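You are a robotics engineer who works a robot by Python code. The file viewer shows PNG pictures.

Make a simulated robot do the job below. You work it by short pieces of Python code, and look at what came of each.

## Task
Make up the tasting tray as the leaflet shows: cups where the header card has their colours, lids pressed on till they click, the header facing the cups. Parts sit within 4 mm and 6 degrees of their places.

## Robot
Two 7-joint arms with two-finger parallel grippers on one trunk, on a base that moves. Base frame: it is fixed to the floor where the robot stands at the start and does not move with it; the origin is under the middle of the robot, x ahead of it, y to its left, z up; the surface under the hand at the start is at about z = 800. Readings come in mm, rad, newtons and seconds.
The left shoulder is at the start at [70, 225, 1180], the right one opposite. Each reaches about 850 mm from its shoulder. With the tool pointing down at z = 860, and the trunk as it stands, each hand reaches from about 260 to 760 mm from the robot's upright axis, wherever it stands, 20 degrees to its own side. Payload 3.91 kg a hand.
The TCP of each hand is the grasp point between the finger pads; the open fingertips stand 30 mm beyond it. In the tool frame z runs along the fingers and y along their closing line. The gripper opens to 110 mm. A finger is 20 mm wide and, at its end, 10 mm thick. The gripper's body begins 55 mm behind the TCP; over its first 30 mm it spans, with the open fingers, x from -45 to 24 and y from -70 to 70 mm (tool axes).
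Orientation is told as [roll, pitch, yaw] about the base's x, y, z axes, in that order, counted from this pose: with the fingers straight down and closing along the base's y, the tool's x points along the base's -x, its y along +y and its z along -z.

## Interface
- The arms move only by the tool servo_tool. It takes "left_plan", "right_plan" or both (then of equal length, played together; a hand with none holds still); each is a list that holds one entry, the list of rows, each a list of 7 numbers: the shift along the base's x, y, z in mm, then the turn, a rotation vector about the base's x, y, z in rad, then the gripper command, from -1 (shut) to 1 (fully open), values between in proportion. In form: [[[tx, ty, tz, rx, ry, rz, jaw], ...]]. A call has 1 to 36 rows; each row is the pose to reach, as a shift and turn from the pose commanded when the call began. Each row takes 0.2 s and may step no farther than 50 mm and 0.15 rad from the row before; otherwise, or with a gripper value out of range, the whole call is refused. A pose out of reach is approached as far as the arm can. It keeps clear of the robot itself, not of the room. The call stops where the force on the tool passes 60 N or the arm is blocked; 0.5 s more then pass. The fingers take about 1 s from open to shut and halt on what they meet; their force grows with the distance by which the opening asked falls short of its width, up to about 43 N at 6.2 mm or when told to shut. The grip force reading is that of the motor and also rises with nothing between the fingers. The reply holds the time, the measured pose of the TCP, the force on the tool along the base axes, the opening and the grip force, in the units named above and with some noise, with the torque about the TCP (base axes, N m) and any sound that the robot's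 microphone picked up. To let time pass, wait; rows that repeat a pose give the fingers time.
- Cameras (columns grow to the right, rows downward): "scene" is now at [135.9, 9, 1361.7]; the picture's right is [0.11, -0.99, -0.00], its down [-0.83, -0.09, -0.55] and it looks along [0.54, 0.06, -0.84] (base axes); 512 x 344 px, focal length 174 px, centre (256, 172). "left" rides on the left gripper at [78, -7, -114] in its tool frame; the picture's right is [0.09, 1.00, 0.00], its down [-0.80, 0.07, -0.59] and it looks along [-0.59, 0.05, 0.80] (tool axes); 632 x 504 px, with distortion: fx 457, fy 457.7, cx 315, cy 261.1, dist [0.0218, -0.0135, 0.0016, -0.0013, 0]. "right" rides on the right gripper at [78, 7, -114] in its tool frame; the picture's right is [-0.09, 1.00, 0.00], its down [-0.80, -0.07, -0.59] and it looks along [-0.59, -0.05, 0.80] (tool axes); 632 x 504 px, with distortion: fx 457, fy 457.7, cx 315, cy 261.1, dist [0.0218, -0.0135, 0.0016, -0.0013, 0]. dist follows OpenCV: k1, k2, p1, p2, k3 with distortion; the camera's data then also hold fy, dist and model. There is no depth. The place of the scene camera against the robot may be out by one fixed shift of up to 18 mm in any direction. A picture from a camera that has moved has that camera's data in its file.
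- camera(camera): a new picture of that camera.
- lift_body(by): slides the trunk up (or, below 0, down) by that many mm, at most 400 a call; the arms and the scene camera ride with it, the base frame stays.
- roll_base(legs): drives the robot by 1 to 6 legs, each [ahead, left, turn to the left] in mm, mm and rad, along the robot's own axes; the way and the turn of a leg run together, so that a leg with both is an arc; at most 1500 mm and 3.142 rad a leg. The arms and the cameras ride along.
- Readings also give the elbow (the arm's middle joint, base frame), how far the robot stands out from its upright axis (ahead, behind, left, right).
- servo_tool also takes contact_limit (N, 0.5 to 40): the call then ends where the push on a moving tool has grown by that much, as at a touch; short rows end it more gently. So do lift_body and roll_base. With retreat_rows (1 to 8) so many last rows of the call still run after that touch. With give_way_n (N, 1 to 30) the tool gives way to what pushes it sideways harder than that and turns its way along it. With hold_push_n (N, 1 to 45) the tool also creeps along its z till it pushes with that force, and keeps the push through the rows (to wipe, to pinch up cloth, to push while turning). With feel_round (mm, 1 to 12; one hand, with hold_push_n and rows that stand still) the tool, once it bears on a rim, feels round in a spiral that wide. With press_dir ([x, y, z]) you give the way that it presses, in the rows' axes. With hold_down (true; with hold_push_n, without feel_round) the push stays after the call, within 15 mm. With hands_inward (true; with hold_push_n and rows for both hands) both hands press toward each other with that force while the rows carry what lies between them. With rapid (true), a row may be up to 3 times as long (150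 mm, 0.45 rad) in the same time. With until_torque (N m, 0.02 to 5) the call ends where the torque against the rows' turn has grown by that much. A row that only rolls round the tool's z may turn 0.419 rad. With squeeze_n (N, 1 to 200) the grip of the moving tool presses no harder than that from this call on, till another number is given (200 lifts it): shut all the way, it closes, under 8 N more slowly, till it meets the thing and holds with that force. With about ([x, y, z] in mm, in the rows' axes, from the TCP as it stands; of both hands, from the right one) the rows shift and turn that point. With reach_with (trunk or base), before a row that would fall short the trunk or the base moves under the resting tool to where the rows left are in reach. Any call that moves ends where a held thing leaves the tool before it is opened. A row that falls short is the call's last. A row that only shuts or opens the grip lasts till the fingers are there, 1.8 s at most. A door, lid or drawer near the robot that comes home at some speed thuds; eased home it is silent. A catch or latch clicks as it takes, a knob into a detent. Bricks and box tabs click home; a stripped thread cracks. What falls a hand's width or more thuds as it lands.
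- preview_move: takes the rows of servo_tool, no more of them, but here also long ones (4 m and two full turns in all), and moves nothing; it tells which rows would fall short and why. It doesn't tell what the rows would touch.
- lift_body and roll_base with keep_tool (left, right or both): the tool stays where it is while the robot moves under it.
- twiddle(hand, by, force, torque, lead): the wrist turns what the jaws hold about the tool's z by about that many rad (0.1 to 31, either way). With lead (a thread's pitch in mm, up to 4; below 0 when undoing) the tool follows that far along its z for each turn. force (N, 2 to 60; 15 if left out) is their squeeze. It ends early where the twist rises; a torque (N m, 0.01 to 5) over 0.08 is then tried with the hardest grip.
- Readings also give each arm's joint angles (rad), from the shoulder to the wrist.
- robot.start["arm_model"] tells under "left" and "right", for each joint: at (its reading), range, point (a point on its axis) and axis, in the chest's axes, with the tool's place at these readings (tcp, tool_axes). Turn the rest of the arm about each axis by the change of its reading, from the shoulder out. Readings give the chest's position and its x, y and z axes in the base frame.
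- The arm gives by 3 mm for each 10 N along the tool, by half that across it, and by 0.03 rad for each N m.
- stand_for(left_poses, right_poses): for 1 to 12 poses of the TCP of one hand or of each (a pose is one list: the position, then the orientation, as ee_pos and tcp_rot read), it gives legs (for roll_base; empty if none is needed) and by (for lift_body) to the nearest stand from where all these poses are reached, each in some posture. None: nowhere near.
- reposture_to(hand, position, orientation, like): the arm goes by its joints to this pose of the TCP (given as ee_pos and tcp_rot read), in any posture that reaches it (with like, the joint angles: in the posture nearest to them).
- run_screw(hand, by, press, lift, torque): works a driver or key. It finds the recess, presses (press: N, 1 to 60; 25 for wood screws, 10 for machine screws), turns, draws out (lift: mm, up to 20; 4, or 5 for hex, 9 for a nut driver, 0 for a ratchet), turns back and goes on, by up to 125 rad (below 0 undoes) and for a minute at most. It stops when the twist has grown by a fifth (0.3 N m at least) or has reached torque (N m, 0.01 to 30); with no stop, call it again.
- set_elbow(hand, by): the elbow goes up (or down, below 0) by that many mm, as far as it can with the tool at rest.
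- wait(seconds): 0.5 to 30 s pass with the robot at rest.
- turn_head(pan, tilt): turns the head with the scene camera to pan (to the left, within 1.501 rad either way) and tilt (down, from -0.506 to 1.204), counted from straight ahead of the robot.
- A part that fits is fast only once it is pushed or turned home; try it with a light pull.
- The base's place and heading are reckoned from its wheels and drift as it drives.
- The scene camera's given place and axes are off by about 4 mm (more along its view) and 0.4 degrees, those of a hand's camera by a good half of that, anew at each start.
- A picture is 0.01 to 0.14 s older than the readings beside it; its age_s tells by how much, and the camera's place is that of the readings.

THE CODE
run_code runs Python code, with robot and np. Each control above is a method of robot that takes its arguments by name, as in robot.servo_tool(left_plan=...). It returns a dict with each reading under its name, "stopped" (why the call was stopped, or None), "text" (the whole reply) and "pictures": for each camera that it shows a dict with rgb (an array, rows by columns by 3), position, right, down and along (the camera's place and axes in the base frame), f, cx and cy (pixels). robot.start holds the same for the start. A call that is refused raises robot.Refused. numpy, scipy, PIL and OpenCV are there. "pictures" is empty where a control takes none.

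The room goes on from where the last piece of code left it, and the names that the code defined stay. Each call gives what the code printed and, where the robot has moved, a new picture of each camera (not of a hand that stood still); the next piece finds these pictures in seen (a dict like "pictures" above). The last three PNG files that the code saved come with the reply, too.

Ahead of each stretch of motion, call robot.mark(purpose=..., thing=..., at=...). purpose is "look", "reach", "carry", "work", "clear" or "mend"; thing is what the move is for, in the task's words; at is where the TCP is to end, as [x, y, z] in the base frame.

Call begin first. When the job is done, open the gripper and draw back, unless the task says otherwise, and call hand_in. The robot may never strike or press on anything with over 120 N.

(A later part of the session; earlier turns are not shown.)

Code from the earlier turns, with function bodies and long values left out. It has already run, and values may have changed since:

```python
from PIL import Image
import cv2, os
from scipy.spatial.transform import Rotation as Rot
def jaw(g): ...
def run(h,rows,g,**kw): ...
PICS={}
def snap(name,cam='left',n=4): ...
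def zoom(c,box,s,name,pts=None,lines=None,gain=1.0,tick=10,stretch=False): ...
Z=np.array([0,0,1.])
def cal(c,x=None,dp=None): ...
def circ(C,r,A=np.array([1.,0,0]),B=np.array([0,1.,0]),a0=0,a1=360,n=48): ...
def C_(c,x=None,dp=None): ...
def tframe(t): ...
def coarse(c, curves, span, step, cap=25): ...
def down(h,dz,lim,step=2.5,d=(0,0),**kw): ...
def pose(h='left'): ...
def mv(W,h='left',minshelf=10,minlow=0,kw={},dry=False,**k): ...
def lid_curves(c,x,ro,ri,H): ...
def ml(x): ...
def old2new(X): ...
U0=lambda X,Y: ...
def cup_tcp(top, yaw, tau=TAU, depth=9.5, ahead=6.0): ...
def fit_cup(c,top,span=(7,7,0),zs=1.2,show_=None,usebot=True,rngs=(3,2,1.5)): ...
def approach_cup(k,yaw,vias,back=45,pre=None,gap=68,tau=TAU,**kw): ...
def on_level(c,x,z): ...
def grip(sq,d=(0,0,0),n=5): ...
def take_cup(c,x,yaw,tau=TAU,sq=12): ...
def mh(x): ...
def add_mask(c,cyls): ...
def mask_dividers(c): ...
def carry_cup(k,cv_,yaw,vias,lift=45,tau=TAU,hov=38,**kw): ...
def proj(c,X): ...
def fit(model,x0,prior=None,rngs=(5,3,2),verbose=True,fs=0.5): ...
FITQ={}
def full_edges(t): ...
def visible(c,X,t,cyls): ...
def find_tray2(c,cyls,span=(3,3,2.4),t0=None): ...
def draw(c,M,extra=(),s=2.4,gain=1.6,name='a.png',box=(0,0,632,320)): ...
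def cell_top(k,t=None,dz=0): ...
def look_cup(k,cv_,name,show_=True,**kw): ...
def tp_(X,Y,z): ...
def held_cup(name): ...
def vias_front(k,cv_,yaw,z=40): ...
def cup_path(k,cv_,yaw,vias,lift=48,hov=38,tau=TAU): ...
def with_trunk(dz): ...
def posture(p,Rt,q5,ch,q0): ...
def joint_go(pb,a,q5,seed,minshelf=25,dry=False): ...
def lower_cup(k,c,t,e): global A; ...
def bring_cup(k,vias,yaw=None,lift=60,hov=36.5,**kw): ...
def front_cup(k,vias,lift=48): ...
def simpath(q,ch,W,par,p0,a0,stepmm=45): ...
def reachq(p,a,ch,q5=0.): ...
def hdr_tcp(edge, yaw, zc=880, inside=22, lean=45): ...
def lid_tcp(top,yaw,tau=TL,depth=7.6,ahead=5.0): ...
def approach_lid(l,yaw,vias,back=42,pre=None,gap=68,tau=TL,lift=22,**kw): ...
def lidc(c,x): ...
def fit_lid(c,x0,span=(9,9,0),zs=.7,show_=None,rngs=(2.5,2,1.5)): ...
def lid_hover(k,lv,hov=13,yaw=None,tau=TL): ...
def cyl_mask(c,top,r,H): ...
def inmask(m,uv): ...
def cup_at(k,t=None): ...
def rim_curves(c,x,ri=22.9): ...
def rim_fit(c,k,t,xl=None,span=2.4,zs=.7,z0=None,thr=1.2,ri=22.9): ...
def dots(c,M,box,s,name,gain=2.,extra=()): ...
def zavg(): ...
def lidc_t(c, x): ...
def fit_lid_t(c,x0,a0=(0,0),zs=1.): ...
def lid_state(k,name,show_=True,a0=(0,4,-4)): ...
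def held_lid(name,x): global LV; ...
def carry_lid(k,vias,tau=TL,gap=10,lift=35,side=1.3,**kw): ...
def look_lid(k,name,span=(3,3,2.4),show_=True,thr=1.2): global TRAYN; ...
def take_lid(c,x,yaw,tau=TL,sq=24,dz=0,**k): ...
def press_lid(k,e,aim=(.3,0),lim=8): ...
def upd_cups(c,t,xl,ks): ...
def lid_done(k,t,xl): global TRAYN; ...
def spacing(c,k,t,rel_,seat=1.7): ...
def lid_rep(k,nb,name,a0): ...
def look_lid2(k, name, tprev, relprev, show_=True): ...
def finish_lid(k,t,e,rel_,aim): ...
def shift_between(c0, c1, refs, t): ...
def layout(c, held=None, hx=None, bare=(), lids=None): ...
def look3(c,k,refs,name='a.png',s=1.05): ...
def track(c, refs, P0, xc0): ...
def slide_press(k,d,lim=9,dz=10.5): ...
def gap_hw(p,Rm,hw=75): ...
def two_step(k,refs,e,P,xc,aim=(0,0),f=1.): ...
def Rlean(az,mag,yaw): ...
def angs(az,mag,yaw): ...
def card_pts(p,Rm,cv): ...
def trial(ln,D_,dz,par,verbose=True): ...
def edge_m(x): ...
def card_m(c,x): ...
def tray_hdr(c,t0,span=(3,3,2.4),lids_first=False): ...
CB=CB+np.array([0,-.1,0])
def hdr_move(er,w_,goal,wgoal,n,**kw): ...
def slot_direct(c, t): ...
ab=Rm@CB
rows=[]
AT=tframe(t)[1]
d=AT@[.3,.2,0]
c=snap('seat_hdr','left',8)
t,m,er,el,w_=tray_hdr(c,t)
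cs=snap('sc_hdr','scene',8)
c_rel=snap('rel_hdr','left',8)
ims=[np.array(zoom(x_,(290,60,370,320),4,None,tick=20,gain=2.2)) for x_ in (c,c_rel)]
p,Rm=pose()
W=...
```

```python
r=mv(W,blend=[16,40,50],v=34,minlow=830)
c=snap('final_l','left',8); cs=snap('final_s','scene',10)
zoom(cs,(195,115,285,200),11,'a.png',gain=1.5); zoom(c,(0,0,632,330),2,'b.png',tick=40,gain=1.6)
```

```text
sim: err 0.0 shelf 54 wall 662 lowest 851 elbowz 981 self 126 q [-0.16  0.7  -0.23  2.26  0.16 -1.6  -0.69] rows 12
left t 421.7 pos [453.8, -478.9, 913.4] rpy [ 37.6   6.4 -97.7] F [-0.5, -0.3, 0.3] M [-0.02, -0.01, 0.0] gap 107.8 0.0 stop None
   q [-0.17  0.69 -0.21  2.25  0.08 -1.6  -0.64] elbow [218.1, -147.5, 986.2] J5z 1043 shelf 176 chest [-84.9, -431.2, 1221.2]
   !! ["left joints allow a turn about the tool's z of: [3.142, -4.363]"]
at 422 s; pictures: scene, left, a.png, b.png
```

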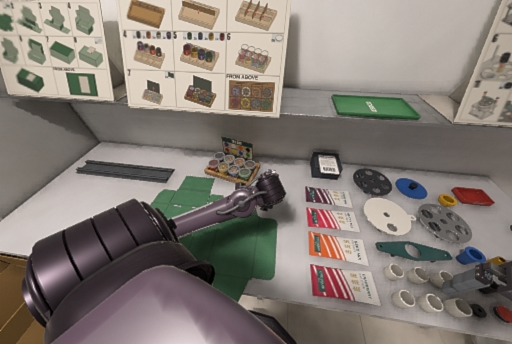

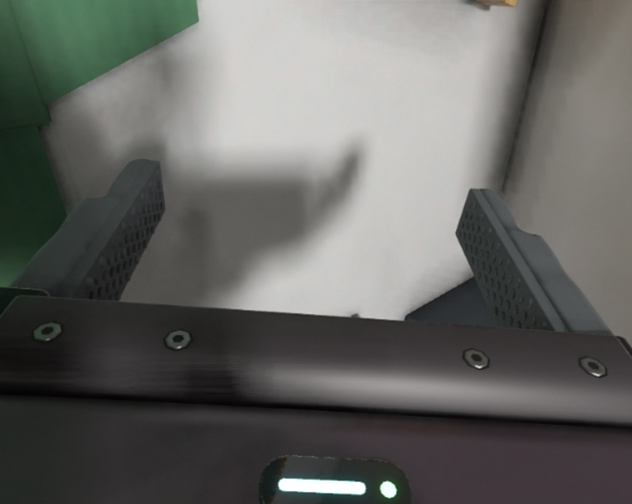

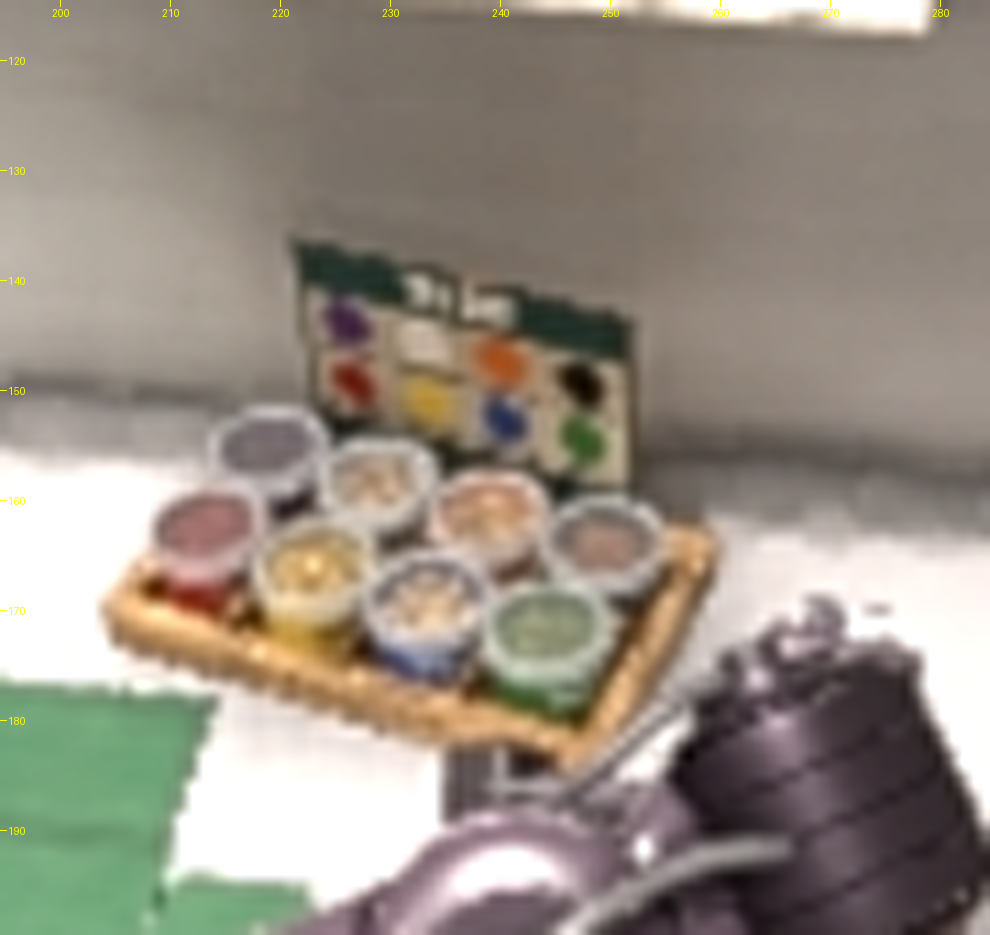

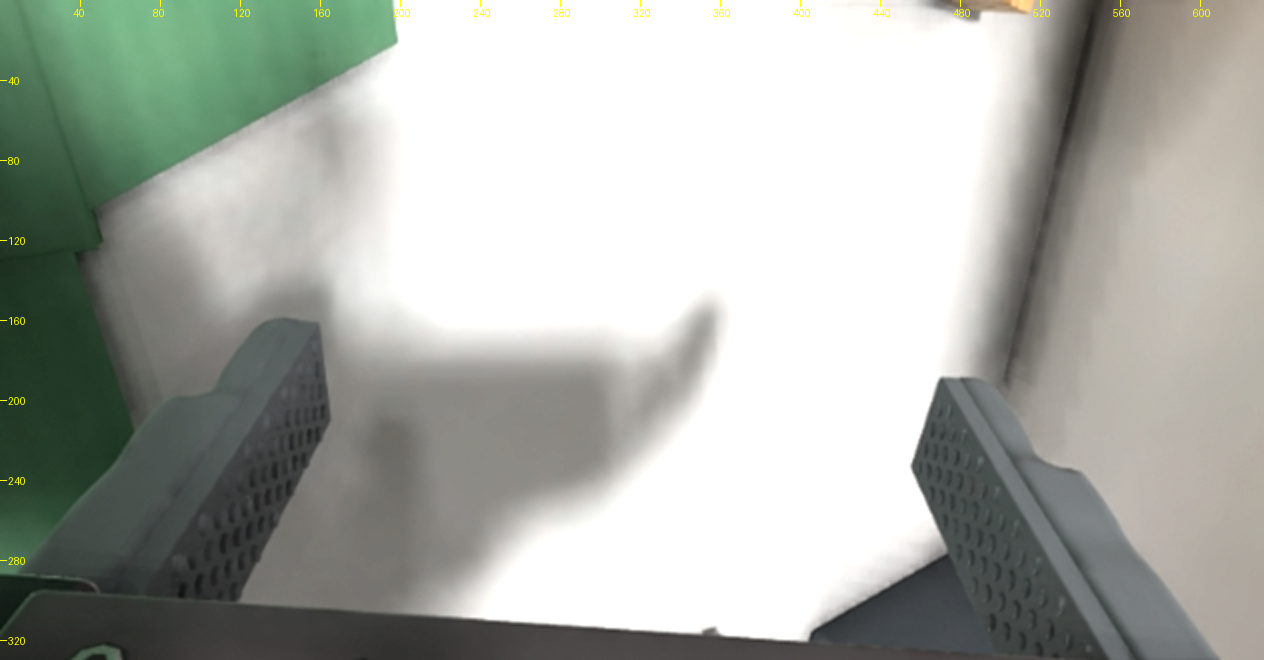

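```python
cc_=PICS['hov_hdr']; t0=np.array([654.22,-315.73,828.74,-19.61]); AT=tframe(t0)[1]
for j in ('red','purple','yellow','white','blue','orange'):
    x0=cup_at(j,t0)+Z*1.5; x0=x0+coarse(cc_,lidc(cc_,x0),(3,3,0),(.5,.5,1),cap=8)[1:]
    m=lambda x:[(C_(cc_),X,dict(thr=2)) for X in [circ(x[:3],21.75,n=48)]]
    x=fit(m,x0,prior=lambda x:[(x[2]-x0[2])/5],rngs=(2,1.5,1.2),verbose=False); print(j,(AT.T@(x-cell_top(j,t0))).round(1),FITQ)
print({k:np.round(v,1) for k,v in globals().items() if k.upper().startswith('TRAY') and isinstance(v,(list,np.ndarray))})
tn=np.array([651.9,-317.6,829.3,-19.6]); o,A_=tframe(tn)
for lean in (0,1.5,4):
    K=np.array([o+A_@[66.2+np.sin(np.radians(lean))*134.7,Y,-19+134.7] for Y in (-80,80)]); print(lean,proj(cal(cs),K).round(1).tolist())
K=[o+A_@[X,Y,0] for X,Y in ((-63.9,118),(-63.9,-118),(76.2,-118))]; print(proj(cal(cs),np.array(K)).round(1).tolist())
Image.fromarray(np.hstack([cv2.resize(robot.start['pictures']['scene']['rgb'],None,fx=1.5,fy=1.5),cv2.resize(cs['rgb'],None,fx=1.5,fy=1.5)])).save('a.png')
zoom(cs,(115,0,295,125),6,'b.png',tick=20)
print([k for k in PICS][:40])
```

```text
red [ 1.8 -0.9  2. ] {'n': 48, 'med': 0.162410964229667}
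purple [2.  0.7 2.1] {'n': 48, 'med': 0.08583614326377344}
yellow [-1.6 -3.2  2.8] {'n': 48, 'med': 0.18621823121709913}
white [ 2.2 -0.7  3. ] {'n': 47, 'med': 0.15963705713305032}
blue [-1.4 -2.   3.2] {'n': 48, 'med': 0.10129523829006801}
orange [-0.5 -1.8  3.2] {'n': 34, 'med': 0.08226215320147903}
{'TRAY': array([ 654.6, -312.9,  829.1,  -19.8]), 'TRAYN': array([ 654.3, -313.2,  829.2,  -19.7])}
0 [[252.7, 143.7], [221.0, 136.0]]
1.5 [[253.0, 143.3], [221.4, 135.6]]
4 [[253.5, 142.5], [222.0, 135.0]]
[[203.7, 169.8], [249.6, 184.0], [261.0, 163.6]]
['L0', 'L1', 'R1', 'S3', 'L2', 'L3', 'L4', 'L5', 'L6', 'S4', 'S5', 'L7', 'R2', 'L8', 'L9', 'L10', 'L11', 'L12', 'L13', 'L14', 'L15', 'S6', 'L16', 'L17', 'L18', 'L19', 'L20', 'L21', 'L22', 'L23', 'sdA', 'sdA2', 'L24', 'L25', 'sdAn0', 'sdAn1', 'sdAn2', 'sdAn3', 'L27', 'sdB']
at 422 s; pictures: a.png, b.png
```

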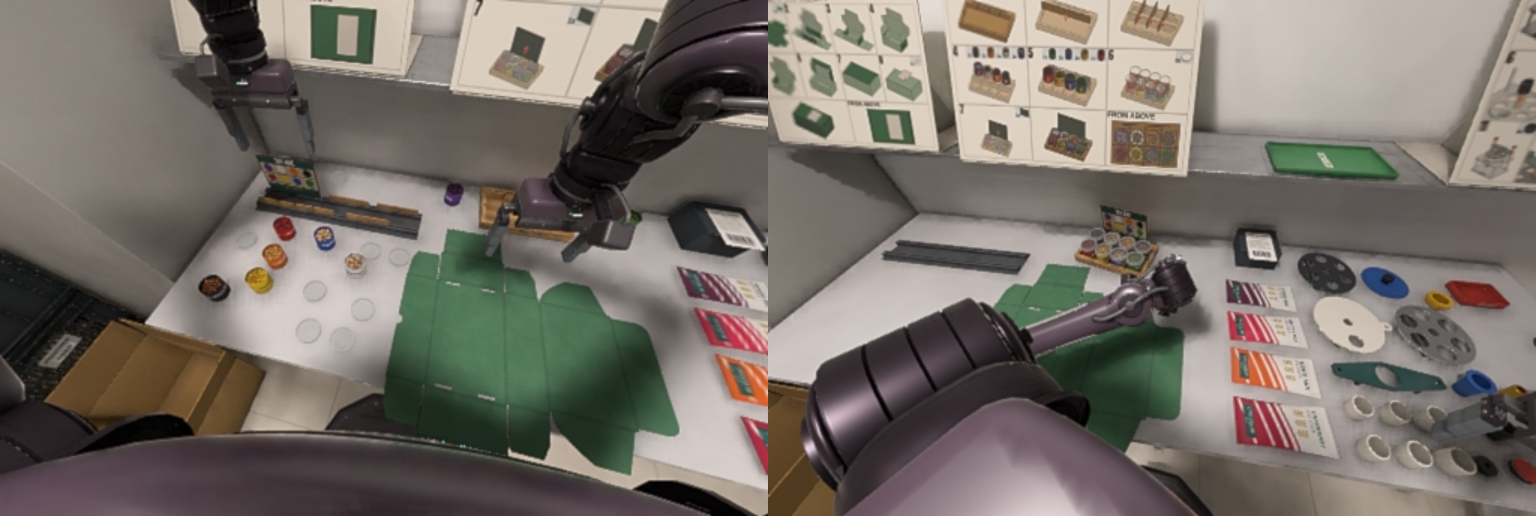

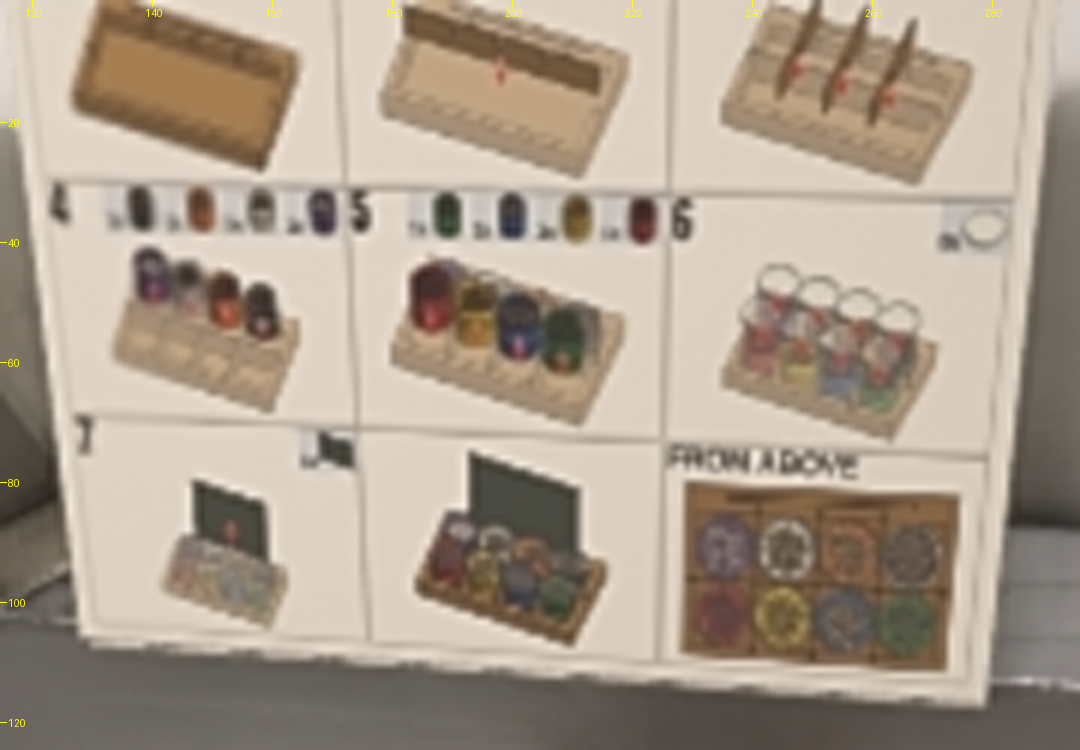

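Request:
hand_in()

```text
Handed in.
```

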